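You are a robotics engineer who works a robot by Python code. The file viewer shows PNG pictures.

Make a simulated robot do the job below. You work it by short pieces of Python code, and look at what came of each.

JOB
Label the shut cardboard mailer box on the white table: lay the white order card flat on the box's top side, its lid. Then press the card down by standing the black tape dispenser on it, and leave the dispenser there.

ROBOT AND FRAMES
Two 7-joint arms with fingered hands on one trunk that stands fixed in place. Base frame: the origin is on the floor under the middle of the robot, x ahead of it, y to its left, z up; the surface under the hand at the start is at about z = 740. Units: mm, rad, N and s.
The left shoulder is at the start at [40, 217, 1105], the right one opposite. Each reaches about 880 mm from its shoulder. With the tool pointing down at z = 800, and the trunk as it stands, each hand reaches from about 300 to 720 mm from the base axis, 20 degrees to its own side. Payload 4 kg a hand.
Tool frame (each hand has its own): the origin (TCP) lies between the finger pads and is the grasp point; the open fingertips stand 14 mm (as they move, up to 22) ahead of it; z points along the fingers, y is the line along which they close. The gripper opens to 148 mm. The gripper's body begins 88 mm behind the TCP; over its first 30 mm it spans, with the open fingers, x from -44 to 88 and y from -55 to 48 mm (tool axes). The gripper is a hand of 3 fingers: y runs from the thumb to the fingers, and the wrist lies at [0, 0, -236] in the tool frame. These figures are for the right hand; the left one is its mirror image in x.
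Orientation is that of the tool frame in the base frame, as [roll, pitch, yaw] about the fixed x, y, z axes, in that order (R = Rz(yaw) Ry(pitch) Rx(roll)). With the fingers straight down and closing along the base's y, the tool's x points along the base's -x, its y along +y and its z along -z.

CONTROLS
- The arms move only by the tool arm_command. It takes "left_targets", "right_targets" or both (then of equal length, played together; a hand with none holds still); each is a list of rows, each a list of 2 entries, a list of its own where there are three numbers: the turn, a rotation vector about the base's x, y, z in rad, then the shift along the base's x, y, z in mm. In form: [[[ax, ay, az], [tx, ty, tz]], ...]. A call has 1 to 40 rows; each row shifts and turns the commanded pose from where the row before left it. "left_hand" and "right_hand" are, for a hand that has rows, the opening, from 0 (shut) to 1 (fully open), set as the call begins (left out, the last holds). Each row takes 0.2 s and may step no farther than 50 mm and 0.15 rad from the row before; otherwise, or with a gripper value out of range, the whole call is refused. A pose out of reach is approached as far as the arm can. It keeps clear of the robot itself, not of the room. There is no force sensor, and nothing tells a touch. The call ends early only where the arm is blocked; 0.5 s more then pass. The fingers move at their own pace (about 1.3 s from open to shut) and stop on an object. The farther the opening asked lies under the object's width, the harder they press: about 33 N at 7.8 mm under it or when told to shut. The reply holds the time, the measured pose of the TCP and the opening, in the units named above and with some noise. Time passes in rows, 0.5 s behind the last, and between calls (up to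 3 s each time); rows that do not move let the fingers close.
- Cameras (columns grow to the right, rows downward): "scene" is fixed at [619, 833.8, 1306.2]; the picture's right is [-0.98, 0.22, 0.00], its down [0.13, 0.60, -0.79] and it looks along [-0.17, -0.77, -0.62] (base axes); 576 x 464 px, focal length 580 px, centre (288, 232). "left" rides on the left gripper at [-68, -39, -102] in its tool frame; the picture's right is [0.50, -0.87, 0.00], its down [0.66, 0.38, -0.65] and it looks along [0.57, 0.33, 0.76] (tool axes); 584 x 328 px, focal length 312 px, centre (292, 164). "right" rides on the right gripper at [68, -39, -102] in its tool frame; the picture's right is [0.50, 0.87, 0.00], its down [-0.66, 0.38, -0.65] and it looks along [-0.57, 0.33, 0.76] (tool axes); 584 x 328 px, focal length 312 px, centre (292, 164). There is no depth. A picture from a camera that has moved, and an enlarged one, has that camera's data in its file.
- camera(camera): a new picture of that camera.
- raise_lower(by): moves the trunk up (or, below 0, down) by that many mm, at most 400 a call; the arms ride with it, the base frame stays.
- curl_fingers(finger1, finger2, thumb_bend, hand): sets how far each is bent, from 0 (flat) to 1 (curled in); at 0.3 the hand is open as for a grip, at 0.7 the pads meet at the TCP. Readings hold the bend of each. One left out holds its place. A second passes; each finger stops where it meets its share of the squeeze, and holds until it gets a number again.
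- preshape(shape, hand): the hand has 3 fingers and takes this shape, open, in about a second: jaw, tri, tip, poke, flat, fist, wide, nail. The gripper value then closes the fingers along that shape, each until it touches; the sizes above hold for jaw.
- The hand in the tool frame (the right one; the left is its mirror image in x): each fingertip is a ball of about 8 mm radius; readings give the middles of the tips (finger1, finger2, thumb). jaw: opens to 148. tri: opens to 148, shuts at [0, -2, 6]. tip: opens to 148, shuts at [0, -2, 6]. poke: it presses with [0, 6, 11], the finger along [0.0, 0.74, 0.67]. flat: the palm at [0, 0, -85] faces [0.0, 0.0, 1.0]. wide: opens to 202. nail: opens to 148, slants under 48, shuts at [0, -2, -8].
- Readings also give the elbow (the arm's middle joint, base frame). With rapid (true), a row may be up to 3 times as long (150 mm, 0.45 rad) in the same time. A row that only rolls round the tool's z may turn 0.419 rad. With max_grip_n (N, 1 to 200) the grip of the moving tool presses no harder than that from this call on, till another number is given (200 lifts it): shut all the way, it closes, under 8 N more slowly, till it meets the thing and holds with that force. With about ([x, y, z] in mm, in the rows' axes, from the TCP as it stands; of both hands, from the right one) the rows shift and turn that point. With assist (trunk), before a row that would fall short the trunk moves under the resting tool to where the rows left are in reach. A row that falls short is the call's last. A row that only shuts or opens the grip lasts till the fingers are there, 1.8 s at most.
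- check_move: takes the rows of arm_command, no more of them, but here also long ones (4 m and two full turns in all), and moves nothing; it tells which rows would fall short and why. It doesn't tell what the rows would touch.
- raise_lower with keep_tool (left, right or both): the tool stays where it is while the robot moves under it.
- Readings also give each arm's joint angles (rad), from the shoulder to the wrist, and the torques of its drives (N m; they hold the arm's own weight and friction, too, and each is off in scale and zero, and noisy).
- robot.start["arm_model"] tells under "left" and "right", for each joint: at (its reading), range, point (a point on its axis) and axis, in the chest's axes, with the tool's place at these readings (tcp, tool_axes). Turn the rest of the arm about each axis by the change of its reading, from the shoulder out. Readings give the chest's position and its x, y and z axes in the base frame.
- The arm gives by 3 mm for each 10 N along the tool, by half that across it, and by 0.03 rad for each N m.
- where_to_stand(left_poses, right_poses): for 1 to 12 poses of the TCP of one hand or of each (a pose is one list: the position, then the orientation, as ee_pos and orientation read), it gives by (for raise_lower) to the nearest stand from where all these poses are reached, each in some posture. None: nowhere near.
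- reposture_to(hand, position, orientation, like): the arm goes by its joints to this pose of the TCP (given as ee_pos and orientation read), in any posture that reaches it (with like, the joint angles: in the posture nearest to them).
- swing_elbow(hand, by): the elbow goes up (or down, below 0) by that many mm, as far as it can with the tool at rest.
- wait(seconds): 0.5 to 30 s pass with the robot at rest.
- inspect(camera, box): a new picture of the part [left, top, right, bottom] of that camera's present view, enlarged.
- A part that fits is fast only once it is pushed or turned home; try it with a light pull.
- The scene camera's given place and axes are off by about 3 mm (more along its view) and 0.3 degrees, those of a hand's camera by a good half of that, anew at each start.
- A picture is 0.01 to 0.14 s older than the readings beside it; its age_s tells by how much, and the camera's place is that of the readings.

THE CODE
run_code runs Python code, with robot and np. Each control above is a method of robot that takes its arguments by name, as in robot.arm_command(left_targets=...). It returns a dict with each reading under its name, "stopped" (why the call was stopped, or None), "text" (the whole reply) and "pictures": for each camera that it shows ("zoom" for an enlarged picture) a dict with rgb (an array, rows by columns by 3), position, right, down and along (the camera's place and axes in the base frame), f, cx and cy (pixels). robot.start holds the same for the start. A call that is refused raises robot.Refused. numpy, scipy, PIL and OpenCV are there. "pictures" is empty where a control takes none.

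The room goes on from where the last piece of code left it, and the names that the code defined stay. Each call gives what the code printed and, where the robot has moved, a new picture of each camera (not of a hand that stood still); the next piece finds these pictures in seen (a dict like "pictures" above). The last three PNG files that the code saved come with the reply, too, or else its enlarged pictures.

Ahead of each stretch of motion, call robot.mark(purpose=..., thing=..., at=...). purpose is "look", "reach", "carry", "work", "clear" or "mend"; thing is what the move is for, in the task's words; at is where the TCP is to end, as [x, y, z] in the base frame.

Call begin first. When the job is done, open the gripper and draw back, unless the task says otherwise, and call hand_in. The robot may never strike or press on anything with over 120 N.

Request:
begin()

```text
The code runs in /workdir/runs/start0.
clock: 0.0
left_ee_pos: [466.9, 418.2, 988.5]
left_orientation: [-3.14, -0.001, 3.14]
left_grip_width: 148.1
left_shape: jaw
left_bend: [0.3, 0.3, 0.3]
left_fingertips: [[-71.6, 41.1, 6.2], [71.8, 41.2, 5.9], [0.4, -81.8, 6.1]]
left_joint angles: [1.761, 1.121, -1.44, 1.663, -2.347, 2.368, -1.895]
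left_joint torques: [12.81, -1.98, 6.5, 0.04, 0.21, -0.13, -0.19]
left_elbow: [223.4, 532.1, 1145.1]
right_ee_pos: [520.9, -5.4, 961.4]
right_orientation: [-3.14, -0.001, 3.142]
right_grip_width: 147.9
right_shape: jaw
right_bend: [0.3, 0.3, 0.3]
right_fingertips: [[70.9, 40.6, 6.3], [-71.0, 40.9, 5.5], [0.3, -82.5, 6.1]]
right_joint angles: [1.826, 0.194, -1.667, 1.424, -1.929, 1.897, 2.18]
right_joint torques: [18.56, 0.29, 6.07, -1.34, 0.03, -0.11, -0.04]
right_elbow: [394.1, -255.8, 1194.7]
trunk travel left (down, up): [-275.0, 231.0]
chest position: [5.4, 2.4, 1103.4]
chest axes: [[1.0, -0.0002, -0.0046], [0.0002, 1.0, -0.0018], [0.0046, 0.0018, 1.0]]
at 0 s; pictures: scene, right, left
```

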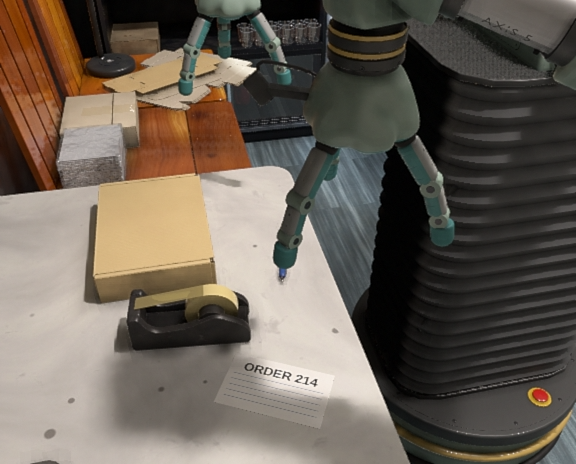

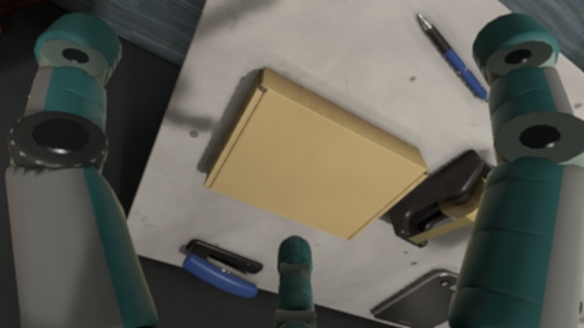

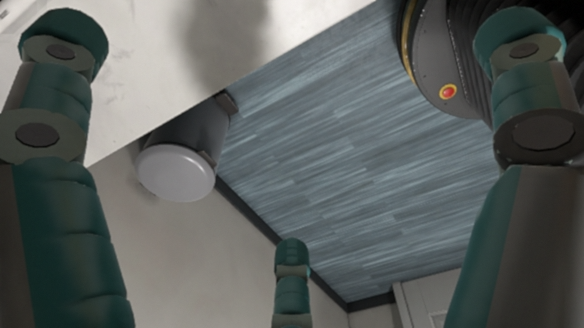

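```python
import numpy as np
from PIL import Image
print(robot.start.keys())
for k,v in robot.start['pictures'].items():
    print(k,{a:(np.round(b,4).tolist() if a!='rgb' else b.shape) for a,b in v.items() if not isinstance(b,str)})
print(robot.start['arm_model'])
z1=robot.inspect(camera='scene',box=[195,330,355,450])
z2=robot.inspect(camera='scene',box=[110,260,270,380])
z3=robot.inspect(camera='scene',box=[60,160,260,320])
print(z1['text'])
```

```text
dict_keys(['stopped', 'text', 'clock', 'left_ee_pos', 'left_orientation', 'left_grip_width', 'left_shape', 'left_bend', 'left_fingertips', 'left_joint angles', 'left_joint torques', 'left_elbow', 'right_ee_pos', 'right_orientation', 'right_grip_width', 'right_shape', 'right_bend', 'right_fingertips', 'right_joint angles', 'right_joint torques', 'right_elbow', 'trunk travel left (down, up)', 'chest position', 'chest axes', 'pictures', 'arm_model'])
scene {'position': [619.0, 833.8, 1306.2], 'right': [-0.9764, 0.2158, 0.0], 'down': [0.1336, 0.6048, -0.7851], 'along': [-0.1694, -0.7666, -0.6194], 'f': 579.5, 'cx': 288.0, 'cy': 232.0, 'age_s': 0.019, 'rgb': (464, 576, 3)}
right {'position': [453.6, -44.1, 1064.5], 'right': [-0.4997, 0.8662, -0.0035], 'down': [0.6553, 0.3807, 0.6525], 'along': [0.5665, 0.3238, -0.7578], 'f': 311.8, 'cx': 292.0, 'cy': 164.0, 'age_s': 0.031, 'rgb': (328, 584, 3)}
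left {'position': [534.6, 379.4, 1091.7], 'right': [-0.5002, -0.8659, 0.0001], 'down': [-0.6545, 0.3781, 0.6547], 'along': [-0.5669, 0.3274, -0.7559], 'f': 311.8, 'cx': 292.0, 'cy': 164.0, 'age_s': 0.025, 'rgb': (328, 584, 3)}
{'left': {'at': [1.76156, 1.12102, -1.43937, 1.66295, -2.34694, 2.36876, -1.89525], 'range': [[-1.15192, 2.96706], [-0.40143, 2.56563], [-2.56563, 2.56563], [0.03491, 2.51327], [-2.86234, 2.86234], [-2.86234, 2.86234], [-3.00197, 3.00197]], 'point': [[34.9, 144.4, 1.2], [34.9, 214.6, 1.4], [81.7, 313.2, 10.8], [216.2, 530.5, 41.8], [303.1, 510.7, 71.2], [455.7, 413.8, 126.4], [456.1, 414.0, 71.4]], 'axis': [[0.0, -1.0, -0.0018], [-0.1942, -0.0017, 0.981], [-0.4265, -0.9004, -0.086], [0.3083, -0.0553, -0.9497], [-0.8075, 0.5126, -0.292], [-0.2801, 0.8194, 0.5001], [-0.0082, -0.0027, 1.0]], 'slides': [False, False, False, False, False, False, False], 'tcp': [457.6, 414.5, -109.3], 'tool_axes': [[-1.0, 0.0002, -0.0082], [0.0001, 1.0, 0.0027], [0.0082, 0.0027, -1.0]]}, 'right': {'at': [1.82649, 0.19303, -1.66749, 1.42367, -1.92807, 1.89665, 2.17992], 'range': [[-1.15192, 2.96706], [-0.40143, 2.56563], [-2.56563, 2.56563], [0.03491, 2.51327], [-2.86234, 2.86234], [-2.86234, 2.86234], [-3.00197, 3.00197]], 'point': [[34.9, -148.4, 0.7], [34.9, -218.5, 0.6], [138.8, -239.6, 28.2], [387.6, -259.4, 91.4], [445.6, -186.0, 98.7], [511.0, -8.8, 97.8], [511.5, -8.6, 42.8]], 'axis': [[0.0, -1.0, -0.0018], [0.2573, 0.0017, -0.9663], [0.9484, -0.1922, 0.2522], [-0.2383, 0.093, 0.9667], [0.3461, 0.9382, -0.0049], [-0.4909, 0.7116, -0.5027], [0.0085, 0.0024, -1.0]], 'slides': [False, False, False, False, False, False, False], 'tcp': [513.0, -8.2, -137.9], 'tool_axes': [[-1.0, 0.0003, -0.0085], [0.0002, 1.0, 0.0024], [0.0085, 0.0024, -1.0]]}}
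3.60 times; it has an f, cx and cy of its own
at 0 s; pictures: 002_zoom.png, 003_zoom.png, 004_zoom.png
```

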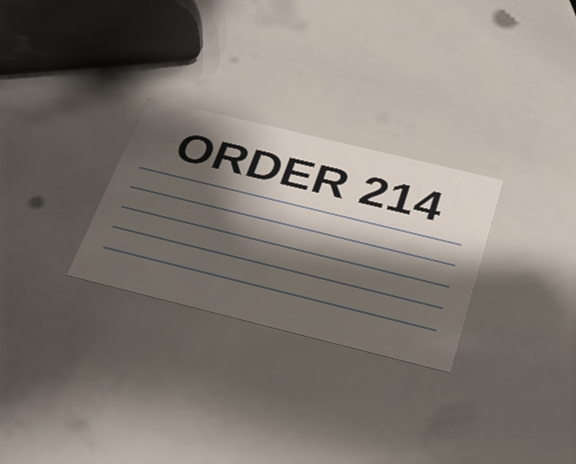

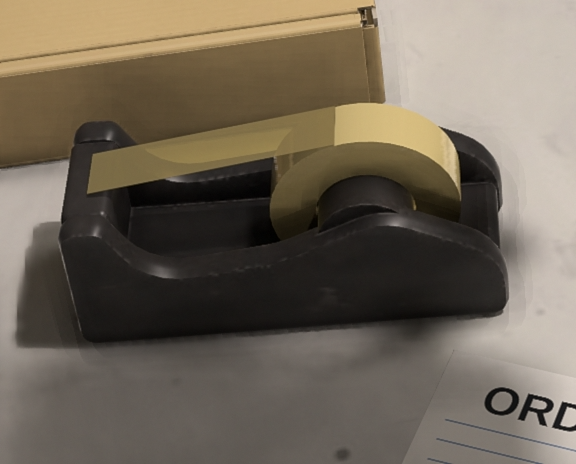

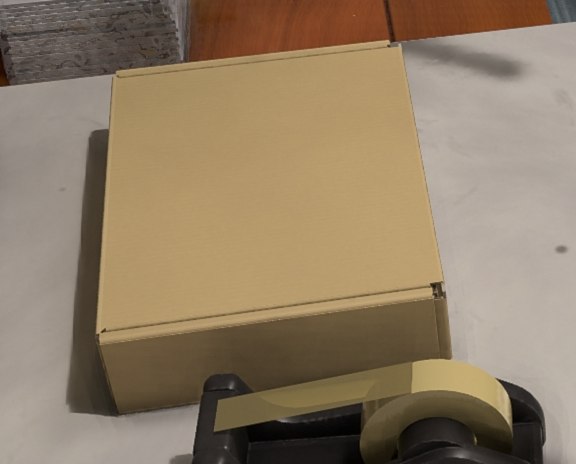

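```python
def ray(p,u,v):
    d=np.array(p['along'])+np.array(p['right'])*(u-p['cx'])/p['f']+np.array(p['down'])*(v-p['cy'])/p['f']
    return np.array(p['position'],float),d/np.linalg.norm(d)
def onz(p,u,v,z):
    o,d=ray(p,u,v); return o+d*(z-o[2])/d[2]
def proj(p,P):
    q=np.array(P,float)-np.array(p['position']); a=q@np.array(p['along'])
    return np.array([p['cx']+p['f']*(q@np.array(p['right']))/a,p['cy']+p['f']*(q@np.array(p['down']))/a])
def tri(*obs):
    A=np.zeros((3,3));b=np.zeros(3);R=[]
    for p,u,v in obs:
        o,d=ray(p,u,v);M=np.eye(3)-np.outer(d,d);A+=M;b+=M@o;R.append((M,o))
    X=np.linalg.solve(A,b)
    return X.round(1),[round(float(np.linalg.norm(M@(X-o))),1) for M,o in R]
np.set_printoptions(suppress=True,precision=2)
S=robot.start['pictures']['scene'];R0=robot.start['pictures']['right'];L0=robot.start['pictures']['left']
Z1,Z2,Z3=[z['pictures']['zoom'] for z in (z1,z2,z3)]
print('card')
for uv in [(148,97),(503,181),(451,373),(67,274)]: print(onz(Z1,*uv,740))
print('table edge')
for uv in [(290,180),(340,300),(408,463),(0,195),(260,167)]: print(onz(S,*uv,740))
print('disp')
for uv in [(85,341),(505,314)]: print(onz(Z2,*uv,740))
z4=robot.inspect(camera='right',box=[180,50,450,260])
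z5=robot.inspect(camera='right',box=[370,130,520,260])
z6=robot.inspect(camera='scene',box=[240,160,420,464])
```

```text
card
[579.8  356.22 740.  ]
[469.53 417.23 740.  ]
[505.11 483.3  740.  ]
[615.71 422.31 740.  ]
table edge
[428.44 -12.1  740.  ]
[426.95 295.66 740.  ]
[425.68 541.8  740.  ]
[924.66 -73.74 740.  ]
[472.79 -66.5  740.  ]
disp
[704.7  324.97 740.  ]
[559.92 344.46 740.  ]
at 0 s; pictures: 005_zoom.png, 006_zoom.png, 007_zoom.png
```

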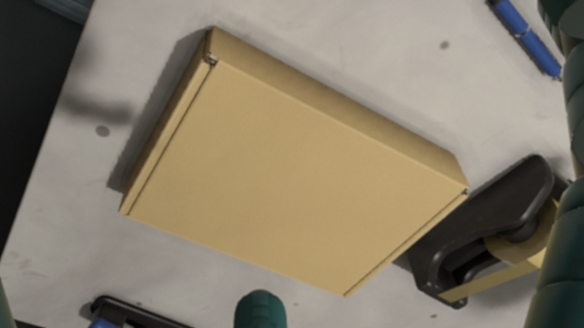

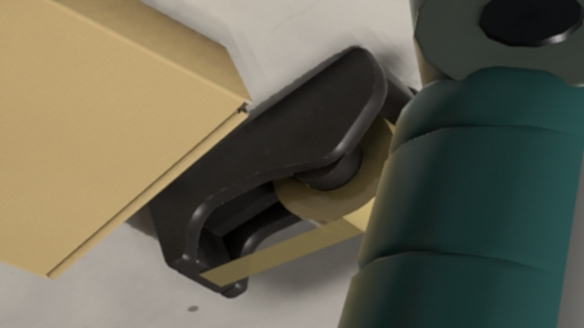

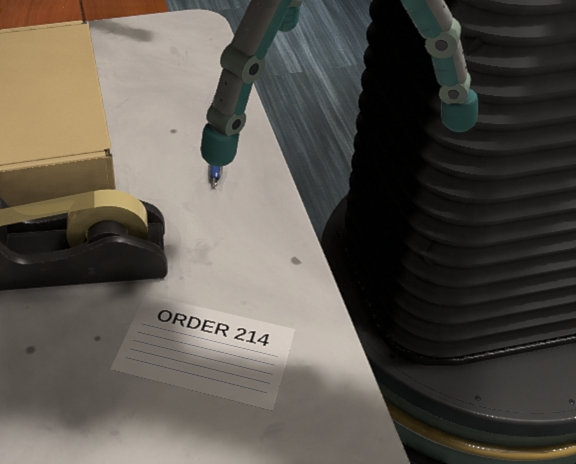

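```python
Z4,Z5,Z6=[z['pictures']['zoom'] for z in (z4,z5,z6)]
print('box top')
for a,b in [((402,43),(209,60)),((443,287),(468,190)),((97,335),(345,296)),((115,72),(120,212))]:
    print(tri((Z3,*a),(Z4,*b)))
print('spot',tri((Z3,561,249),(Z4,444,45)))
print('spot2',tri((Z3,62,189),(Z4,296,304)))
print('tape end',tri((Z2,87,193),(Z5,215,287)),tri((Z2,92,153),(Z5,200,273)))
for uv in [(119,414),(451,358)]: print(onz(Z3,*uv,740))
print(onz(Z4,213,26,740),onz(Z4,455,153,740))
print('disp corner',onz(Z5,360,45,740),onz(Z5,250,110,740))
print('left cam table edge',onz(L0,85,168,740),onz(L0,370,2,740))
print('right cam table edge',onz(R0,205,5,740),onz(R0,130,215,740),onz(R0,140,256,740),onz(R0,390,326,740))
z7=robot.inspect(camera='scene',box=[215,340,275,400])
z8=robot.inspect(camera='scene',box=[285,380,345,440])
z9=robot.inspect(camera='left',box=[60,0,380,220])
```

```text
box top
(array([589.4,   1.8, 784.3]), [3.4, 3.4])
(array([589.9, 223.7, 784.2]), [1.3, 1.3])
(array([748.6, 223.5, 784.5]), [0.4, 0.4])
(array([748.3,  -1.2, 784.3]), [1.1, 1.1])
spot (array([521.1, 150.3, 735.7]), [0.7, 0.7])
spot2 (array([753.6, 162.9, 819.1]), [7.3, 7.3])
tape end (array([697.5, 304.8, 792.6]), [2.4, 2.4]) (array([693.7, 287.5, 793.2]), [0.5, 0.5])
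[746.77 231.23 740.  ]
[588.46 226.79 740.  ]
[590.67  -0.81 740.  ] [588.1  225.19 740.  ]
disp corner [553.42 284.6  740.  ] [615.2  269.43 740.  ]
left cam table edge [420.17 806.16 740.  ] [421.66 351.91 740.  ]
right cam table edge [564.32 -77.46 740.  ] [920.07 -76.08 740.  ] [1031.39  -36.12  740.  ] [1033.16  569.41  740.  ]
at 0 s; pictures: 008_zoom.png, 009_zoom.png, 010_zoom.png
```

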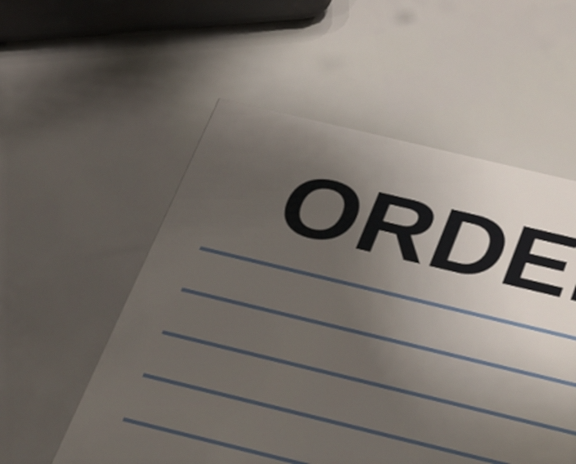

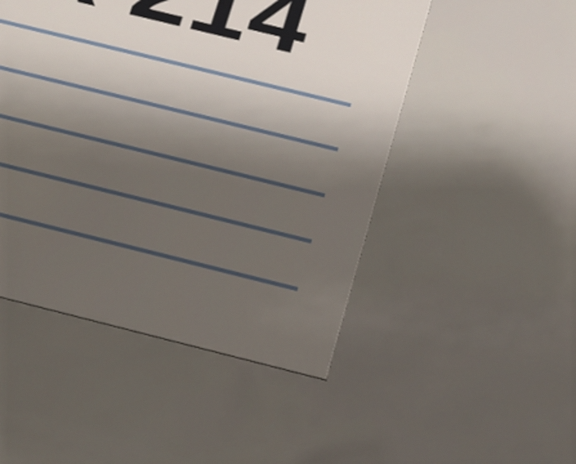

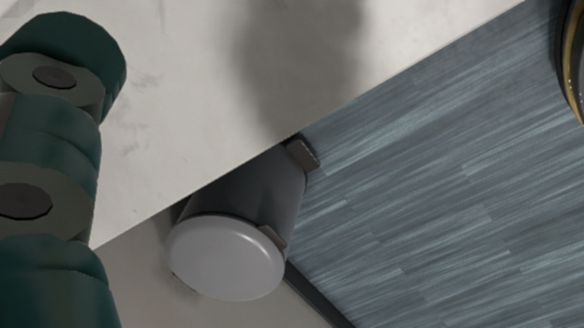

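```python
from scipy.spatial.transform import Rotation as Rot, Slerp
def Rh(psi,th):
    p,t=np.radians([psi,th])
    z=np.array([np.cos(t)*np.cos(p),np.cos(t)*np.sin(p),-np.sin(t)])
    y=np.array([-np.sin(t)*np.cos(p),-np.sin(t)*np.sin(p),-np.cos(t)])
    return Rot.from_matrix(np.c_[np.cross(y,z),y,z])
def pose(r,h='left'): return np.array(r[h+'_ee_pos'],float),Rot.from_euler('xyz',r[h+'_orientation'])
def long_rows(start,wps):
    p,R=start;rows=[]
    for q,Q in wps:
        q=np.array(q,float)
        rows.append([(Q*R.inv()).as_rotvec().tolist(),(q-p).tolist()]);p,R=q,Q
    return rows
cur=pose(robot.start)
for psi in (0,-15,-30):
  wps=[((560,410,800),Rh(-29,60)),((565,407,752),Rh(-29,60)),((470,430,752),Rh(0,60)),((420,430,790),Rh(psi/2,45)),((350,440,750),Rh(psi,18)),((388,430,740),Rh(psi,18)),
     ((388,430,850),Rh(psi,18)),((480,200,850),Rh(psi,18)),((570,115,787),Rh(psi,18)),((540,115,800),Rh(psi,25)),((620,115,810),Rh(0,50)),((670,115,800),Rh(0,50))]
  r=robot.check_move(left_targets=long_rows(cur,wps));print(psi,r['text'])
print(r.keys())
```

```text
0 left hand would fall short: row 8, 9, 10, 11, 12 (row 8: joint 4, 5 at its end (1 is at the shoulder); short by 172.0 mm and 0.0 rad; another posture of the arm reaches the last pose; with assist the robot looks for a place from which the rows are in reach)
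left fingertips at the last pose, as now bent (base frame): [[641.0, 185.0, 771.0], [641.0, 43.0, 771.0], [735.0, 114.0, 849.0]]
-15 left hand would fall short: row 8, 9, 10, 11, 12 (row 8: joint 5 at its end (1 is at the shoulder); short by 63.0 mm and 0.017 rad; another posture of the arm reaches the last pose; with assist the robot looks for a place from which the rows are in reach)
left fingertips at the last pose, as now bent (base frame): [[641.0, 185.0, 771.0], [641.0, 43.0, 771.0], [735.0, 114.0, 849.0]]
-30 every row is in reach
left fingertips at the last pose, as now bent (base frame): [[641.0, 185.0, 771.0], [641.0, 43.0, 771.0], [735.0, 114.0, 849.0]]
dict_keys(['stopped', 'text', 'every row is in reach', 'left fingertips at the last pose, as now bent (base frame)', 'pictures'])
at 0 s; pictures: scene
```

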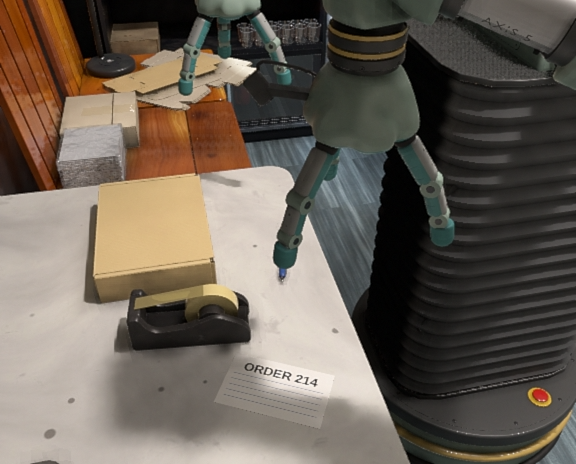

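```python
from scipy.optimize import least_squares
AM=robot.start['arm_model']['left']
q0=np.array(AM['at']);RNG=np.array(AM['range']);PT=np.array(AM['point']);AX=np.array(AM['axis']);AX/=np.linalg.norm(AX,axis=1)[:,None]
CH=np.array(robot.start['chest position']);CA=np.array(robot.start['chest axes']).T
TA=np.array(AM['tool_axes']).T
def fk(q):
    R=np.eye(3);t=np.zeros(3);pts=[]
    for i in range(7):
        pts.append(CH+CA@(R@PT[i]+t))
        Ri=Rot.from_rotvec(AX[i]*(q[i]-q0[i])).as_matrix()
        t=t+R@(PT[i]-Ri@PT[i]);R=R@Ri
    return CH+CA@(R@np.array(AM['tcp'])+t),Rot.from_matrix(CA@R@TA),np.array(pts)
def ik(p,R,qs):
    def f(q):
        a,B,_=fk(q);return np.r_[(a-p),300*(B*R.inv()).as_rotvec(),3*(q-qs)]
    s=least_squares(f,np.clip(qs,RNG[:,0]+1e-3,RNG[:,1]-1e-3),bounds=(RNG[:,0],RNG[:,1]))
    return s.x,np.linalg.norm(s.fun[:6])
def follow(start,wps,q):
    p,R=start
    for P,Q in wps:
        P=np.array(P,float);sl=Slerp([0,1],Rot.concatenate([R,Q]))
        for s in np.linspace(0,1,7)[1:]:
            q,e=ik(p+(P-p)*s,sl(s),q)
        pts=fk(q)[2]
        print(P,'q',q,'e %.1f'%e,'elbow',pts[3].round(),'wrist',pts[5].round());p,R=P,Q
    return q
print(fk(q0)[0],cur[0])
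psi=-25
wps=[((560,410,800),Rh(-29,60)),((565,407,752),Rh(-29,60)),((470,430,752),Rh(0,60)),((420,430,790),Rh(psi/2,45)),((350,440,750),Rh(psi,18)),((388,430,740),Rh(psi,18)),
     ((388,430,850),Rh(psi,18)),((510,250,850),Rh(psi,18)),((570,115,787),Rh(psi,18)),((540,115,800),Rh(psi,25)),((620,115,810),Rh(0,50)),((670,115,800),Rh(0,50))]
follow(cur,wps,q0)
for psi in (-10,-15,-20,-25):
  for th in (15,20,25):
    wps=[((560,410,800),Rh(-29,60)),((565,407,752),Rh(-29,60)),((470,430,752),Rh(0,60)),((420,430,790),Rh(psi/2,45)),((350,440,750),Rh(psi,th)),((388,430,740),Rh(psi,th)),
     ((388,430,810),Rh(psi,th)),((500,300,830),Rh(-30,th)),((570,115,820),Rh(psi,th)),((570,115,787),Rh(psi,th)),((540,115,800),Rh(psi,25)),((620,115,810),Rh(0,50)),((670,115,800),Rh(0,50))]
    r=robot.check_move(left_targets=long_rows(cur,wps));print(psi,th,r['text'].split('\n')[0][:170])
```

```text
[462.58 416.61 991.25] [466.9 418.2 988.5]
[560. 410. 800.] q [ 0.88  1.14 -0.92  1.6  -2.11  1.26 -0.51] e 0.0 elbow [ 187.  539. 1007.] wrist [ 457.  467. 1004.]
[565. 407. 752.] q [ 0.81  1.08 -0.92  1.52 -2.11  1.16 -0.52] e 0.0 elbow [191. 529. 985.] wrist [462. 464. 956.]
[470. 430. 752.] q [ 0.52  1.31 -0.84  2.   -2.58  1.15  0.44] e 0.0 elbow [ 114.  565. 1015.] wrist [352. 430. 956.]
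[420. 430. 790.] q [ 0.34  1.64 -0.98  2.17 -2.86  0.47  0.99] e 0.1 elbow [  56.  583. 1111.] wrist [257. 466. 957.]
[350. 440. 750.] q [ 1.38  1.59 -2.57  1.86 -1.65 -0.93  0.11] e 0.1 elbow [  43.  583. 1078.] wrist [147. 535. 823.]
[388. 430. 740.] q [ 1.36  1.47 -2.55  1.82 -1.52 -0.96  0.08] e 0.0 elbow [  87.  579. 1069.] wrist [185. 525. 813.]
[388. 430. 850.] q [ 1.38  1.81 -2.12  2.08 -2.   -0.4   0.24] e 0.0 elbow [ -24.  578. 1101.] wrist [185. 525. 923.]
[510. 250. 850.] q [ 1.47  1.21 -2.18  2.23 -0.42 -0.8  -0.93] e 0.0 elbow [ 190.  550. 1072.] wrist [307. 345. 923.]
[570. 115. 787.] q [ 1.28  0.73 -2.06  1.99 -0.2  -1.11 -0.87] e 0.0 elbow [ 314.  441. 1007.] wrist [367. 210. 860.]
[540. 115. 800.] q [ 1.38  0.75 -2.1   2.14  0.04 -1.17 -0.97] e 0.0 elbow [ 316.  448. 1035.] wrist [346. 205. 900.]
[620. 115. 810.] q [ 1.64  0.44 -2.06  1.79  1.1  -1.27 -1.07] e 0.0 elbow [ 382.  350. 1115.] wrist [469. 115. 991.]
[670. 115. 800.] q [ 1.61  0.39 -2.05  1.55  1.12 -1.12 -1.26] e 0.0 elbow [ 389.  330. 1103.] wrist [519. 115. 981.]
-10 15 left hand would fall short: row 9, 10, 11, 12, 13 (row 9: joint 5 at its end (1 is at the shoulder); short by 94.0 mm and 0.175 rad; another posture of the arm reaches th
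-10 20 left hand would fall short: row 9, 10, 11, 12, 13 (row 9: joint 5 at its end (1 is at the shoulder); short by 113.0 mm and 0.209 rad; another posture of the arm reaches t
-10 25 left hand would fall short: row 9, 10, 11, 12, 13 (row 9: joint 5 at its end (1 is at the shoulder); short by 125.0 mm and 0.227 rad; another posture of the arm reaches t
-15 15 left hand would fall short: row 9, 10, 11, 12, 13 (row 9: joint 5 at its end (1 is at the shoulder); short by 75.0 mm and 0.105 rad; another posture of the arm reaches th
-15 20 left hand would fall short: row 9, 10, 11, 12, 13 (row 9: joint 5 at its end (1 is at the shoulder); short by 100.0 mm and 0.14 rad; another posture of the arm reaches th
-15 25 left hand would fall short: row 9, 10, 11, 12, 13 (row 9: joint 5 at its end (1 is at the shoulder); short by 113.0 mm and 0.157 rad; another posture of the arm reaches t
-20 15 left hand would fall short: row 9, 10, 11, 12, 13 (row 9: joint 5 at its end (1 is at the shoulder); short by 60.0 mm and 0.052 rad; another posture of the arm reaches th
-20 20 left hand would fall short: row 9, 10, 11, 12, 13 (row 9: joint 5 at its end (1 is at the shoulder); short by 86.0 mm and 0.07 rad; another posture of the arm reaches the
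-20 25 left hand would fall short: row 9, 10, 11, 12, 13 (row 9: joint 5 at its end (1 is at the shoulder); short by 99.0 mm and 0.087 rad; another posture of the arm reaches th
-25 15 left hand would fall short: row 9, 10, 11, 12, 13 (row 9: joint 5 at its end (1 is at the shoulder); short by 25.0 mm and 0.017 rad; another posture of the arm reaches th
-25 20 left hand would fall short: row 9, 10, 11, 12, 13 (row 9: joint 5 at its end (1 is at the shoulder); short by 62.0 mm and 0.017 rad; another posture of the arm reaches th
-25 25 left hand would fall short: row 9, 10, 11, 12, 13 (row 9: joint 5 at its end (1 is at the shoulder); short by 76.0 mm and 0.035 rad; another posture of the arm reaches th
at 0 s; pictures: scene
```

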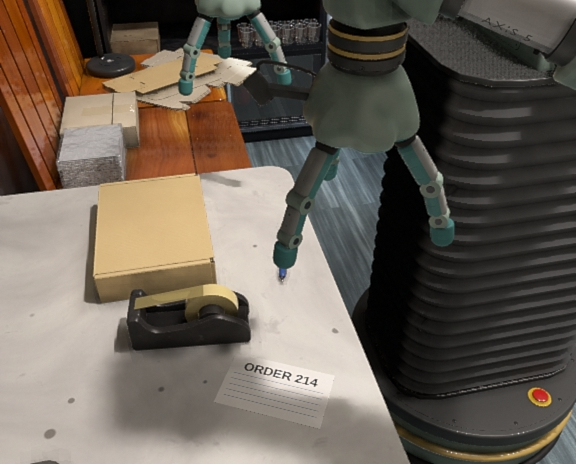

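```python
rng=np.random.default_rng(0)
def ik3(p,R,q3,qs):
    idx=[0,1,3,4,5,6]
    def f(x):
        q=np.insert(x,2,q3);a,B,_=fk(q);return np.r_[(a-p),300*(B*R.inv()).as_rotvec()]
    s=least_squares(f,qs[idx],max_nfev=40)
    q=np.insert(s.x,2,q3);q=(q+np.pi)%(2*np.pi)-np.pi
    return q,np.linalg.norm(s.fun)
keys={'drag0':((565,407,752),Rh(-29,55)),'drag1':((470,420,752),Rh(0,55)),'pre':((360,430,745),Rh(-15,18)),'place':((570,115,787),Rh(-15,18)),'push':((670,115,800),Rh(0,50)),
      'disp':((630,305,760),Rh(-98,90)),'disp2':((630,305,760),Rh(82,90)),'dput':((668,115,807),Rh(-90,90)),'dput2':((668,115,807),Rh(90,90))}
for k,(p,R) in keys.items():
    print(k)
    for q3 in (-0.6,-1.0,-1.4,-1.8,-2.2):
        sols={}
        for seed in ([1,1,q3,1.8,-2.2,1.3,0],[1,1,q3,1.8,0,-1.3,-1],[1,1,q3,1.8,2.5,1.3,2],[1,1,q3,1.8,1.5,-2,-2],[1,1,q3,1.8,-1.5,-1,0]):
            q,e=ik3(np.array(p,float),R,q3,np.array(seed,float))
            if e<1 and q[3]>0 and -0.5<q[1]<2.6: sols[q[5]>0]=q
        for b,q in sorted(sols.items()):
            m=np.min(np.minimum(q-RNG[:,0],RNG[:,1]-q))
            print('   ',q,'margin %.2f'%m,'elbow',fk(q)[2][3].round())
```

```text
drag0
    [ 0.58  1.03 -0.6   1.55  1.61 -1.19 -3.09] margin -0.09 elbow [172. 522. 948.]
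    [ 0.58  1.03 -0.6   1.55 -2.19  1.19 -0.6 ] margin 0.68 elbow [172. 522. 948.]
    [ 0.81  1.14 -1.    1.55  1.66 -0.96 -3.11] margin -0.10 elbow [179. 538. 994.]
    [ 0.81  1.14 -1.    1.55 -2.    0.96 -0.48] margin 0.87 elbow [179. 538. 994.]
    [ 1.08  1.18 -1.4   1.55  1.71 -0.79 -3.13] margin -0.13 elbow [ 190.  543. 1030.]
    [ 1.08  1.18 -1.4   1.55 -1.84  0.79 -0.4 ] margin 0.97 elbow [ 190.  543. 1030.]
    [ 1.36  1.18 -1.8   1.55  1.77 -0.63  3.11] margin -0.11 elbow [ 203.  543. 1062.]
    [ 1.36  1.18 -1.8   1.55 -1.69  0.63 -0.35] margin 0.77 elbow [ 203.  543. 1062.]
    [ 1.62  1.13 -2.2   1.55  1.89 -0.45  3.02] margin -0.02 elbow [ 220.  536. 1096.]
    [ 1.62  1.13 -2.2   1.55 -1.48  0.45 -0.35] margin 0.37 elbow [ 220.  536. 1096.]
drag1
    [ 0.28  1.27 -0.6   2.05  1.06 -1.14 -2.04] margin 0.46 elbow [ 98. 561. 992.]
    [ 0.28  1.27 -0.6   2.05 -2.71  1.14  0.48] margin 0.15 elbow [ 98. 561. 992.]
    [ 0.59  1.35 -1.    2.05  0.99 -1.03 -1.94] margin 0.46 elbow [ 112.  568. 1026.]
    [ 0.59  1.35 -1.    2.05 -2.7   1.03  0.65] margin 0.16 elbow [ 112.  568. 1026.]
    [ 0.93  1.38 -1.4   2.05  0.94 -0.96 -1.87] margin 0.46 elbow [ 123.  570. 1049.]
    [ 0.93  1.38 -1.4   2.05 -2.71  0.96  0.77] margin 0.16 elbow [ 123.  570. 1049.]
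    [ 1.27  1.38 -1.8   2.05  0.89 -0.89 -1.79] margin 0.46 elbow [ 134.  570. 1069.]
    [ 1.27  1.38 -1.8   2.05 -2.72  0.89  0.88] margin 0.14 elbow [ 134.  570. 1069.]
    [ 1.61  1.34 -2.2   2.05  0.82 -0.83 -1.69] margin 0.37 elbow [ 147.  567. 1091.]
    [ 1.61  1.34 -2.2   2.05 -2.75  0.83  1.02] margin 0.11 elbow [ 147.  567. 1091.]
pre
    [-0.59  1.52 -0.6   1.99 -1.29 -0.95 -0.21] margin 0.52 elbow [  41.  581. 1061.]
    [-0.59  1.52 -0.6   1.99  1.35  0.95  2.43] margin 0.52 elbow [  41.  581. 1061.]
    [-0.21  1.54 -1.    1.99 -1.27 -0.98 -0.2 ] margin 0.52 elbow [  48.  581. 1064.]
    [-0.21  1.54 -1.    1.99  1.35  0.98  2.42] margin 0.52 elbow [  48.  581. 1064.]
    [ 0.18  1.54 -1.4   1.99 -1.25 -1.   -0.2 ] margin 0.52 elbow [  53.  581. 1065.]
    [ 0.18  1.54 -1.4   1.99  1.35  1.    2.41] margin 0.52 elbow [  53.  581. 1065.]
    [ 0.57  1.54 -1.8   1.99 -1.24 -1.02 -0.19] margin 0.52 elbow [  56.  581. 1067.]
    [ 0.57  1.54 -1.8   1.99  1.35  1.02  2.41] margin 0.52 elbow [  56.  581. 1067.]
    [ 0.95  1.53 -2.2   1.99 -1.23 -1.04 -0.18] margin 0.37 elbow [  61.  581. 1068.]
    [ 0.95  1.53 -2.2   1.99  1.35  1.04  2.4 ] margin 0.37 elbow [  61.  581. 1068.]
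place
    [ 0.25  0.41 -0.6   2.02  0.14 -1.   -2.25] margin 0.49 elbow [150. 347. 779.]
    [ 0.25  0.41 -0.6   2.02  2.74  1.    0.36] margin 0.12 elbow [150. 347. 779.]
    [ 0.5   0.62 -1.    2.02  0.01 -1.09 -1.74] margin 0.49 elbow [204. 408. 838.]
    [ 0.5   0.62 -1.    2.02  2.56  1.09  0.81] margin 0.30 elbow [204. 408. 837.]
    [ 0.78  0.71 -1.4   2.02 -0.02 -1.21 -1.35] margin 0.49 elbow [253. 431. 897.]
    [ 0.78  0.71 -1.4   2.02  2.45  1.21  1.12] margin 0.41 elbow [253. 431. 897.]
    [ 1.08  0.7  -1.8   2.02 -0.01 -1.34 -1.01] margin 0.49 elbow [300. 430. 957.]
    [ 1.08  0.7  -1.8   2.02  2.38  1.34  1.38] margin 0.48 elbow [300. 430. 957.]
    [ 1.36  0.6  -2.2   2.02  0.05 -1.49 -0.64] margin 0.37 elbow [ 345.  402. 1020.]
    [ 1.36  0.6  -2.2   2.02  2.33  1.49  1.64] margin 0.37 elbow [ 345.  402. 1020.]
push
    [ 0.78  0.17 -0.6   1.55  0.77 -1.85 -1.97] margin 0.58 elbow [313. 263. 863.]
    [ 0.78  0.17 -0.6   1.55  2.75  1.85  0.  ] margin 0.12 elbow [313. 263. 863.]
    [ 0.97  0.36 -1.    1.55  0.95 -1.7  -1.71] margin 0.76 elbow [340. 321. 921.]
    [ 0.97  0.36 -1.    1.55  3.05  1.7   0.39] margin -0.19 elbow [340. 321. 921.]
    [ 1.21  0.44 -1.4   1.55  1.05 -1.51 -1.52] margin 0.85 elbow [363. 347. 989.]
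    [ 1.21  0.44 -1.4   1.55 -2.97  1.51  0.74] margin -0.11 elbow [363. 347. 989.]
    [ 1.46  0.44 -1.8   1.55  1.11 -1.28 -1.36] margin 0.77 elbow [ 381.  345. 1059.]
    [ 1.46  0.44 -1.8   1.55 -2.75  1.28  1.07] margin 0.11 elbow [ 381.  345. 1059.]
    [ 1.69  0.34 -2.2   1.55  1.12 -1.01 -1.19] margin 0.37 elbow [ 393.  315. 1130.]
    [ 1.69  0.34 -2.2   1.55 -2.56  1.01  1.41] margin 0.30 elbow [ 393.  315. 1130.]
disp
    [ 1.07  0.38 -0.6   0.9   1.52 -2.23  2.42] margin 0.59 elbow [355. 337. 959.]
    [ 1.07  0.38 -0.6   0.9   3.06  2.23 -2.32] margin -0.20 elbow [355. 337. 959.]
    [ 1.18  0.48 -1.    0.9   1.73 -2.01  2.4 ] margin 0.60 elbow [357. 364. 991.]
    [ 1.18  0.48 -1.    0.9  -2.74  2.01 -2.07] margin 0.12 elbow [357. 364. 991.]
    [ 1.32  0.53 -1.4   0.9   1.93 -1.78  2.35] margin 0.65 elbow [ 362.  376. 1028.]
    [ 1.32  0.53 -1.4   0.9  -2.32  1.78 -1.9 ] margin 0.55 elbow [ 362.  376. 1028.]
    [ 1.48  0.53 -1.8   0.9   2.14 -1.55  2.26] margin 0.73 elbow [ 369.  375. 1066.]
    [ 1.48  0.53 -1.8   0.9  -1.92  1.55 -1.79] margin 0.77 elbow [ 369.  375. 1066.]
    [ 1.62  0.47 -2.2   0.9   2.39 -1.34  2.13] margin 0.37 elbow [ 377.  361. 1102.]
    [ 1.62  0.47 -2.2   0.9  -1.51  1.34 -1.76] margin 0.37 elbow [ 378.  361. 1102.]
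disp2
    [ 1.07  0.38 -0.6   0.9   1.52 -2.23 -0.73] margin 0.63 elbow [355. 337. 959.]
    [ 1.07  0.38 -0.6   0.9   3.06  2.23  0.82] margin -0.20 elbow [355. 337. 959.]
    [ 1.18  0.48 -1.    0.9   1.73 -2.01 -0.74] margin 0.85 elbow [357. 364. 991.]
    [ 1.18  0.48 -1.    0.9  -2.74  2.01  1.07] margin 0.12 elbow [357. 364. 991.]
    [ 1.32  0.53 -1.4   0.9   1.93 -1.78 -0.79] margin 0.87 elbow [ 362.  376. 1028.]
    [ 1.32  0.53 -1.4   0.9  -2.32  1.78  1.24] margin 0.55 elbow [ 362.  376. 1028.]
    [ 1.48  0.53 -1.8   0.9   2.14 -1.55 -0.88] margin 0.73 elbow [ 369.  375. 1066.]
    [ 1.48  0.53 -1.8   0.9  -1.92  1.55  1.35] margin 0.77 elbow [ 369.  375. 1066.]
    [ 1.62  0.47 -2.2   0.9   2.39 -1.34 -1.01] margin 0.37 elbow [ 377.  361. 1102.]
    [ 1.62  0.47 -2.2   0.9  -1.51  1.34  1.38] margin 0.37 elbow [ 378.  361. 1102.]
dput
    [ 1.3  -0.04 -0.6   0.49  1.3  -2.12  2.61] margin 0.36 elbow [ 398.  185. 1029.]
    [ 1.3  -0.04 -0.6   0.49  2.99  2.11 -1.99] margin -0.12 elbow [ 398.  185. 1029.]
    [ 1.36  0.02 -1.    0.49  1.63 -2.    2.62] margin 0.38 elbow [ 401.  198. 1043.]
    [ 1.36  0.02 -1.    0.49 -2.83  2.   -1.84] margin 0.03 elbow [ 401.  198. 1043.]
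    [ 1.44  0.05 -1.4   0.49  1.95 -1.85  2.59] margin 0.41 elbow [ 404.  205. 1060.]
    [ 1.44  0.05 -1.4   0.49 -2.37  1.85 -1.72] margin 0.45 elbow [ 404.  205. 1060.]
    [ 1.52  0.05 -1.8   0.49  2.27 -1.7   2.53] margin 0.45 elbow [ 406.  205. 1079.]
    [ 1.52  0.05 -1.8   0.49 -1.91  1.7  -1.65] margin 0.45 elbow [ 406.  205. 1079.]
    [ 1.6   0.01 -2.2   0.49  2.62 -1.57  2.43] margin 0.25 elbow [ 406.  197. 1097.]
    [ 1.6   0.01 -2.2   0.49 -1.45  1.57 -1.64] margin 0.37 elbow [ 406.  197. 1097.]
dput2
    [ 1.3  -0.04 -0.6   0.49  1.3  -2.12 -0.53] margin 0.36 elbow [ 398.  185. 1029.]
    [ 1.3  -0.04 -0.6   0.49  2.99  2.11  1.16] margin -0.12 elbow [ 398.  185. 1029.]
    [ 1.36  0.02 -1.    0.49  1.63 -2.   -0.52] margin 0.42 elbow [ 401.  198. 1043.]
    [ 1.36  0.02 -1.    0.49 -2.83  2.    1.3 ] margin 0.03 elbow [ 401.  198. 1043.]
    [ 1.44  0.05 -1.4   0.49  1.95 -1.85 -0.55] margin 0.45 elbow [ 404.  205. 1060.]
    [ 1.44  0.05 -1.4   0.49 -2.37  1.85  1.42] margin 0.45 elbow [ 404.  205. 1060.]
    [ 1.52  0.05 -1.8   0.49  2.27 -1.7  -0.62] margin 0.45 elbow [ 406.  205. 1079.]
    [ 1.52  0.05 -1.8   0.49 -1.91  1.7   1.49] margin 0.45 elbow [ 406.  204. 1079.]
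    [ 1.6   0.01 -2.2   0.49  2.62 -1.57 -0.71] margin 0.25 elbow [ 406.  197. 1097.]
    [ 1.6   0.01 -2.2   0.49 -1.45  1.57  1.5 ] margin 0.37 elbow [ 406.  196. 1097.]
at 0 s; pictures: none, as the robot has not moved
```

```python
from scipy.interpolate import PchipInterpolator
from scipy.spatial.transform import RotationSpline
def plan(start,wps,v=38,w=0.125,ease=True,nmin=2):
    P=[np.array(start[0],float)]+[np.array(p,float) for p,_ in wps];Rs=[start[1]]+[R for _,R in wps]
    d=[max(np.linalg.norm(P[i+1]-P[i])/v,(Rs[i+1]*Rs[i].inv()).magnitude()/w,1e-3) for i in range(len(wps))]
    t=np.r_[0,np.cumsum(d)]
    fp=PchipInterpolator(t,np.array(P)); fr=Slerp(t,Rot.concatenate(Rs))
    n=max(nmin,int(np.ceil(t[-1]))+(1 if ease else 0))
    while True:
        wt=np.ones(n)
        if ease and n>2: wt[0]=0.55;wt[-1]=0.45
        s=np.clip(np.r_[0,np.cumsum(wt)]/wt.sum()*t[-1],0,t[-1])
        poses=[(fp(x),fr(x)) for x in s[1:]]
        rows=long_rows(start,poses)
        if all(np.linalg.norm(a)<0.148 and np.linalg.norm(b)<49 for a,b in rows): return rows,poses
        n+=1
CMD=(np.array([466.9,418.2,988.5]),Rh(-90,90))
print((CMD[1]*cur[1].inv()).magnitude())
LAST=robot.start
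def show(r):
    p,R=pose(r)
    print('stopped',r['stopped'],'t',r['clock'],'pos',p,'dpos',p-CMD[0],'drot',np.round((R*CMD[1].inv()).as_rotvec(),3).tolist(),'grip',r['left_grip_width'])
    print(' q',r['left_joint angles'],'tau',r['left_joint torques'],'elbow',r['left_elbow'],'chest',r['chest position'])
    print(' tips tool',r['left_fingertips'],'bend',r['left_bend']);print(' tips base',(p+R.apply(r['left_fingertips'])).round(1).tolist())
def go(wps,hand=None,v=38,w=0.125,ease=True,nmin=2,extra=0,**kw):
    global CMD,LAST
    rows,poses=plan(CMD,wps,v,w,ease,nmin)
    rows+= [[[0,0,0],[0,0,0]]]*extra
    if hand is not None: kw['left_hand']=hand
    r=robot.arm_command(left_targets=rows,**kw)
    CMD=(np.array(poses[-1][0]),poses[-1][1]);LAST=r
    print(len(rows),'rows');show(r);return r
tgt=((562,404,805),Rh(-44,55))
rows,_=plan(CMD,[tgt]);print(robot.check_move(left_targets=rows)['text'])
robot.mark(purpose='reach',thing='white order card',at=[562,404,762])
r=go([tgt],hand=0.30)
```

```text
0.0024638493074405575
every row is in reach
left fingertips at the last pose, as now bent (base frame): [[588.0, 475.0, 778.0], [490.0, 372.0, 778.0], [611.0, 353.0, 849.0]]
9 rows
stopped None t 3.2 pos [561.8 401.8 805.5] dpos [-0.2 -2.2  0.5] drot [-0.001, 0.007, 0.003] grip 45.1
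 q [0.871, 1.143, -0.887, 1.508, -1.866, 1.241, -0.927] tau [12.74, 10.01, 6.72, 2.32, 0.33, -0.41, -0.15] elbow [185.3, 539.6, 1008.2] chest [5.3, 2.5, 1103.4]
 tips tool [[-26.0, 14.5, 6.0], [25.2, 15.0, 6.3], [0.2, -30.1, 7.3]] bend [0.58, 0.58, 0.58]
 tips base [[573.6, 426.4, 792.1], [538.0, 389.6, 791.9], [582.5, 381.7, 816.7]]
at 3 s; pictures: scene, left
```

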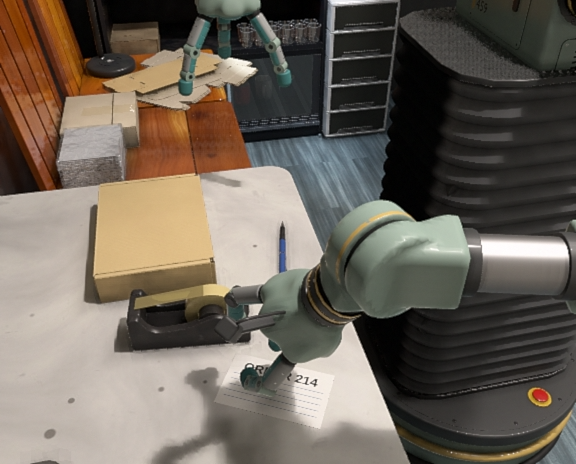

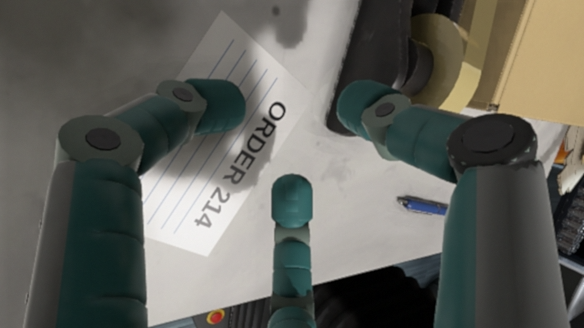

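```python
L1=seen['left'];S1=seen['scene']
a=robot.inspect(camera='left',box=[130,0,330,140]);b=robot.inspect(camera='left',box=[130,150,330,290]);c=robot.inspect(camera='scene',box=[200,340,350,440])
A1,B1,C1=[z['pictures']['zoom'] for z in (a,b,c)]
for k in (A1,B1,C1): print(k['rgb'].shape,k['f'],k['cx'],k['cy'],k['position'])
Z7,Z8=z7['pictures']['zoom'],z8['pictures']['zoom']
print(tri((Z7,218,98),(L1,307,87)),tri((Z1,67,274),(L1,223,11)),tri((Z1,503,181),(L1,208,257)))
```

```text
(328, 584, 3) 730.5 437.3 384.2 [589.5 470.  912.8]
(328, 584, 3) 730.5 437.3 32.8 [589.5 470.  912.8]
(464, 576, 3) 2225.2 337.9 -374.7 [ 619.   833.8 1306.2]
(array([581.1, 356.2, 740. ]), [1.1, 1.1]) (array([615.7, 410.2, 723.5]), [0.1, 0.1]) (array([466.3, 411.2, 736.7]), [3.5, 3.5])
at 3 s; pictures: 031_zoom.png, 032_zoom.png, 033_zoom.png
```

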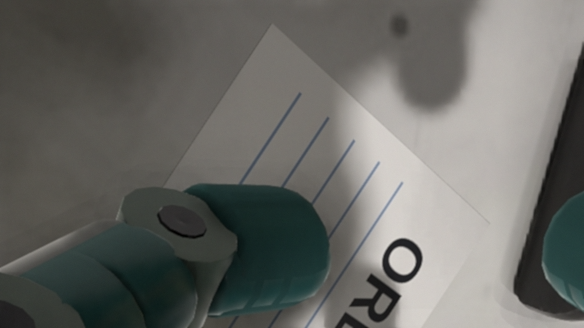

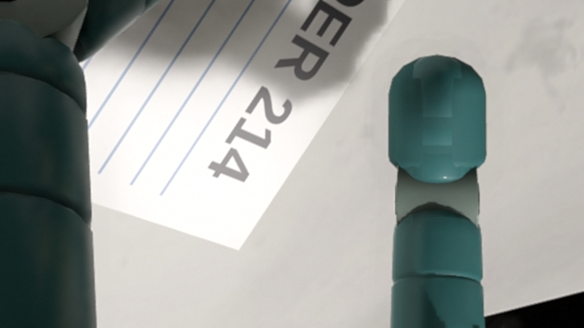

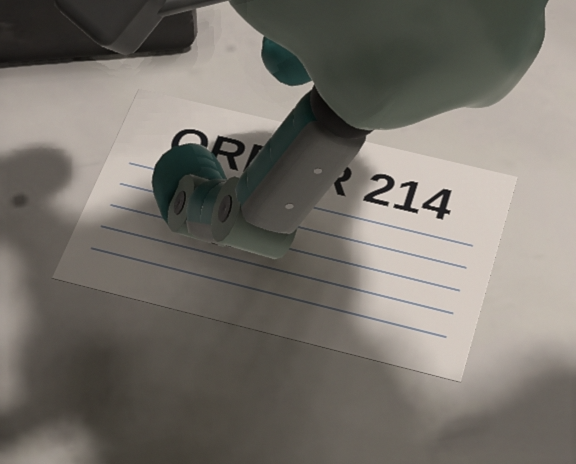

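```python
def camR(p): 
    M=np.c_[p['right'],p['down'],p['along']];U,_,V=np.linalg.svd(M);return U@V
def corr(p,x):
    # x: 6 offsets in the camera's own axes
    M=camR(p);M2=M@Rot.from_rotvec(x[3:]).as_matrix()
    q=dict(p);q['position']=np.array(p['position'])+M@x[:3];q['right'],q['down'],q['along']=M2.T;return q
OBS={ # name:(plane,[(cam,pic,u,v)])
 'c1':('T',[('s',Z7,218,98),('l',A1,490,222)]),
 'c2':('T',[('s',C1,53,278),('l',A1,272,23)]),
 'c3':('T',[('s',C1,517,177),('l',B1,239,250)]),
 'c4':('T',[('s',C1,461,381),('s',Z8,327,380)]),
 'sp':('T',[('s',C1,19,200),('l',A1,399,24)]),
 'l1':('T',[('s',Z7,200,248),('l',A1,403,182)]),
 'l5':('T',[('s',Z7,123,419),('l',A1,301,93)]),
 'r1':('T',[('s',Z8,351,105),('l',B1,161,195)]),
 'r3':('T',[('s',Z8,325,196),('l',B1,99,173)]),
 'sp1':('T',[('s',Z3,561,249),('r',Z4,444,45)]),
 'b2':('B',[('s',Z3,443,287),('r',Z4,468,190)]),
 'b3':('B',[('s',Z3,97,335),('r',Z4,345,296)]),
 'b4':('B',[('s',Z3,115,72),('r',Z4,120,212)]),
 'bb':('T',[('s',Z3,451,358),('r',Z4,455,153)]),
}
def BA(OBS,card=None):
    names=list(OBS);pl={'T':737.,'B':784.}
    X0=np.array([onz(OBS[n][1][0][1],*OBS[n][1][0][2:],pl[OBS[n][0]])[:2] for n in names])
    sig={'s':[3,3,5]+[.0052]*3,'l':[1.7,1.7,2.5]+[.0035]*3,'r':[1.7,1.7,2.5]+[.0035]*3}
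    def unpack(x):
        off={k:x[6*i:6*i+6]*np.array(sig[k]) for i,k in enumerate('slr')}
        z={'T':x[18],'B':x[19]};P={n:np.r_[x[20+2*i:22+2*i],z[OBS[n][0]]] for i,n in enumerate(names)}
        return off,z,P
    def f(x):
        off,z,P=unpack(x);res=list(x[:18])
        for n in names:
            for c,p,u,v in OBS[n][1]:
                res+=list((proj(corr(p,off[c]),P[n])-[u,v])/(2.5 if n[0] in 'b' or n.startswith('sp') else 1.3))
        if card: res+=[(np.linalg.norm(P['c1']-P['c3'])-card[0])/.2,(np.linalg.norm(P['c1']-P['c2'])-card[1])/.2]
        return np.array(res)
    s=least_squares(f,np.r_[np.zeros(18),737,784,X0.ravel()])
    C=np.linalg.inv(s.jac.T@s.jac);off,z,P=unpack(s.x)
    print('cost',round(s.cost,1),z,'sd',np.sqrt(np.diag(C))[18:20],'off/sig',s.x[:18])
    return off,z,P
off,zz,PP=BA(OBS)
for n in ('c1','c2','c3','c4','b2','b3','b4'): print(n,PP[n])
print(np.linalg.norm(PP['c1']-PP['c3']),np.linalg.norm(PP['c1']-PP['c2']))
for uv in [(290,180),(340,300),(408,463)]: print(onz(corr(S,off['s']),*uv,zz['T']))
for uv in [(190,316),(440,252)]: print(onz(corr(L1,off['l']),*uv,zz['T']))
for uv in [(85,168),(370,2)]: print(onz(corr(L0,off['l']),*uv,zz['T']))
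```

```text
cost 3.2 {'T': np.float64(741.5982796243028), 'B': np.float64(787.5779178068846)} sd [2.11 2.09] off/sig [ 0.01 -0.81  0.48  0.68 -0.06 -0.61 -0.48 -0.36 -0.04  0.12 -0.06  0.23
  0.07 -0.07 -0.24  0.05 -0.03 -0.02]
c1 [578.64 351.19 741.6 ]
c2 [614.14 417.69 741.6 ]
c3 [467.84 411.43 741.6 ]
c4 [503.6  477.79 741.6 ]
b2 [588.11 220.47 787.58]
b3 [746.79 221.03 787.58]
b4 [746.52  -2.37 787.58]
126.11831890311072 75.38892046989052
[427.2  -20.31 741.6 ]
[425.34 289.33 741.6 ]
[423.77 536.27 741.6 ]
[422.85 419.2  741.6 ]
[423.23 138.51 741.6 ]
[422.1  803.91 741.6 ]
[423.17 352.4  741.6 ]
at 3 s; pictures: none, as the robot has not moved
```

```python
r=go([((563,404,760.5),Rh(-44,55))],v=20)
```

```text
4 rows
stopped None t 4.7 pos [562.7 401.9 763.3] dpos [-0.3 -2.1  2.8] drot [-0.002, 0.004, 0.003] grip 45.3
 q [0.798, 1.105, -0.89, 1.449, -1.847, 1.154, -0.96] tau [11.04, 10.02, 6.0, 2.36, 0.34, -0.37, -0.18] elbow [187.1, 530.4, 987.4] chest [5.1, 2.4, 1103.4]
 tips tool [[-26.7, 14.0, 4.5], [25.2, 15.0, 6.3], [0.2, -30.1, 7.3]] bend [0.58, 0.58, 0.58]
 tips base [[574.7, 427.3, 751.5], [538.9, 389.7, 749.6], [583.4, 381.8, 774.5]]
at 5 s; pictures: scene, left
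```

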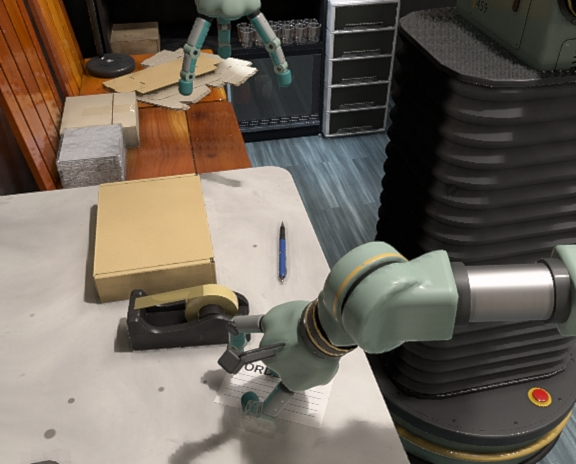

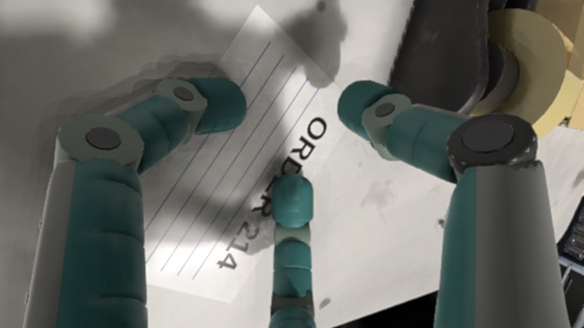

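```python
L2=seen['left']
r=robot.wait(seconds=0.5);show(r)
a=robot.inspect(camera='left',box=[150,30,370,240]);c=robot.inspect(camera='scene',box=[205,360,305,440])
L2=robot.camera(camera='left')['pictures']['left']
print(L2['position'])
```

```text
stopped None t 5.3 pos [562.4 402.1 763.7] dpos [-0.6 -1.9  3.2] drot [0.001, 0.005, 0.001] grip 43.4
 q [0.798, 1.105, -0.89, 1.449, -1.847, 1.155, -0.96] tau [11.29, 9.45, 5.51, 1.86, 0.29, -0.21, -0.21] elbow [183.7, 530.9, 993.2] chest [4.9, 2.4, 1103.4]
 tips tool [[-25.4, 14.4, 6.1], [25.6, 14.0, 5.8], [0.2, -30.1, 7.3]] bend [0.58, 0.58, 0.58]
 tips base [[574.0, 426.2, 750.4], [538.7, 389.3, 751.0], [583.1, 381.9, 774.9]]
[590.1 470.2 870.1]
at 5 s; pictures: scene, 037_zoom.png, 038_zoom.png
```

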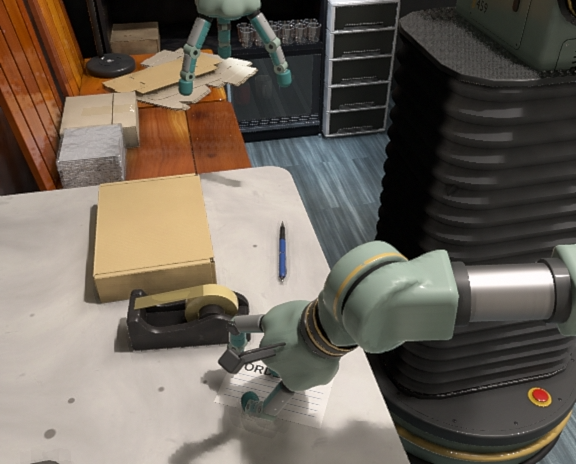

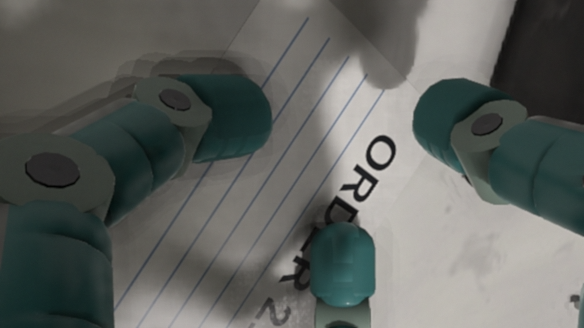

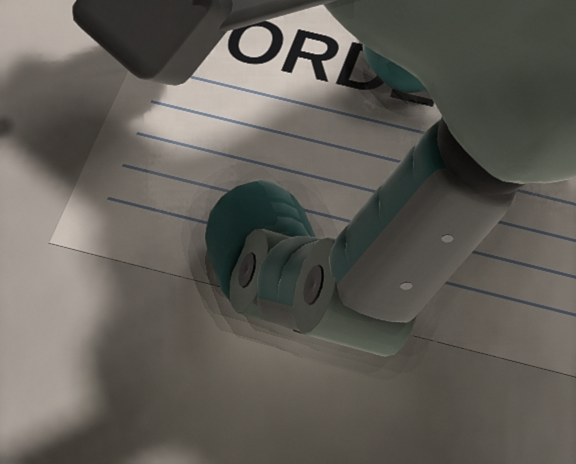

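```python
robot.mark(purpose='work',thing='white order card',at=[466,421,761])
r=go([((563,404,758.5),Rh(-44,55))],nmin=1,ease=False)
```

```text
1 rows
stopped None t 6.0 pos [563.  402.1 763.3] dpos [ 0.  -1.9  4.8] drot [-0.001, 0.004, 0.002] grip 44.7
 q [0.798, 1.103, -0.89, 1.443, -1.845, 1.154, -0.963] tau [10.04, 8.55, 4.55, 1.29, 0.07, -0.14, -0.24] elbow [185.9, 533.7, 987.7] chest [4.3, 3.4, 1104.0]
 tips tool [[-25.4, 14.4, 6.1], [26.0, 15.5, 6.6], [0.2, -30.1, 7.3]] bend [0.59, 0.58, 0.58]
 tips base [[574.6, 426.1, 750.0], [538.5, 389.5, 749.1], [583.7, 382.0, 774.5]]
at 6 s; pictures: scene
```

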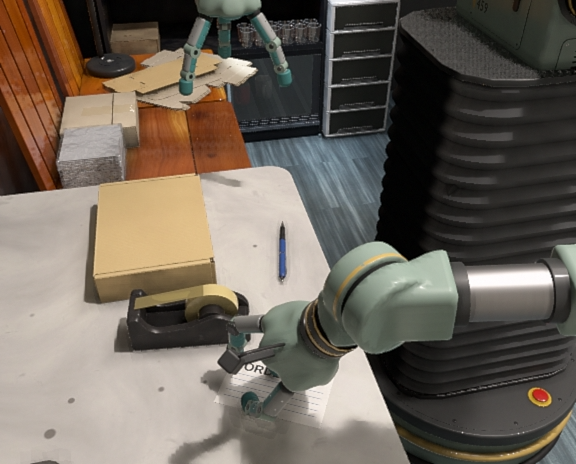

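```python
C0=np.array([541.,414.5,0]);C1t=np.array([441.5,418.,0])
p0=CMD[0].copy()
wps=[]
for s in np.linspace(0,1,7)[1:]:
    ang=28.5*min(1,s*1.1)
    p=C0+(C1t-C0)*s+Rot.from_euler('z',ang,degrees=True).apply(p0-C0)
    wps.append((p,Rh(-44+ang,55)))
print(wps[-1][0])
rows,_=plan(CMD,wps,v=13);print(robot.check_move(left_targets=rows)['text'])
robot.mark(purpose='work',thing='white order card',at=[float(x) for x in wps[-1][0].round()])
r=go(wps,v=13)
```

```text
[465.84 419.27 758.5 ]
every row is in reach
left fingertips at the last pose, as now bent (base frame): [[464.0, 445.0, 747.0], [449.0, 395.0, 747.0], [492.0, 410.0, 773.0]]
9 rows
stopped None t 8.4 pos [465.9 416.9 764. ] dpos [ 0.06 -2.37  5.5 ] drot [-0.005, -0.0, -0.001] grip 44.5
 q [0.429, 1.405, -0.801, 2.009, -2.358, 0.855, 0.225] tau [3.92, 12.71, 3.48, 1.81, 0.45, 0.49, -0.12] elbow [94.0, 572.3, 1036.8] chest [4.2, 3.4, 1104.0]
 tips tool [[-25.9, 16.3, 5.4], [27.0, 15.2, 6.6], [0.2, -30.1, 7.3]] bend [0.58, 0.57, 0.58]
 tips base [[463.0, 444.5, 750.1], [450.3, 393.1, 750.0], [493.6, 409.0, 775.3]]
at 8 s; pictures: scene, left
```

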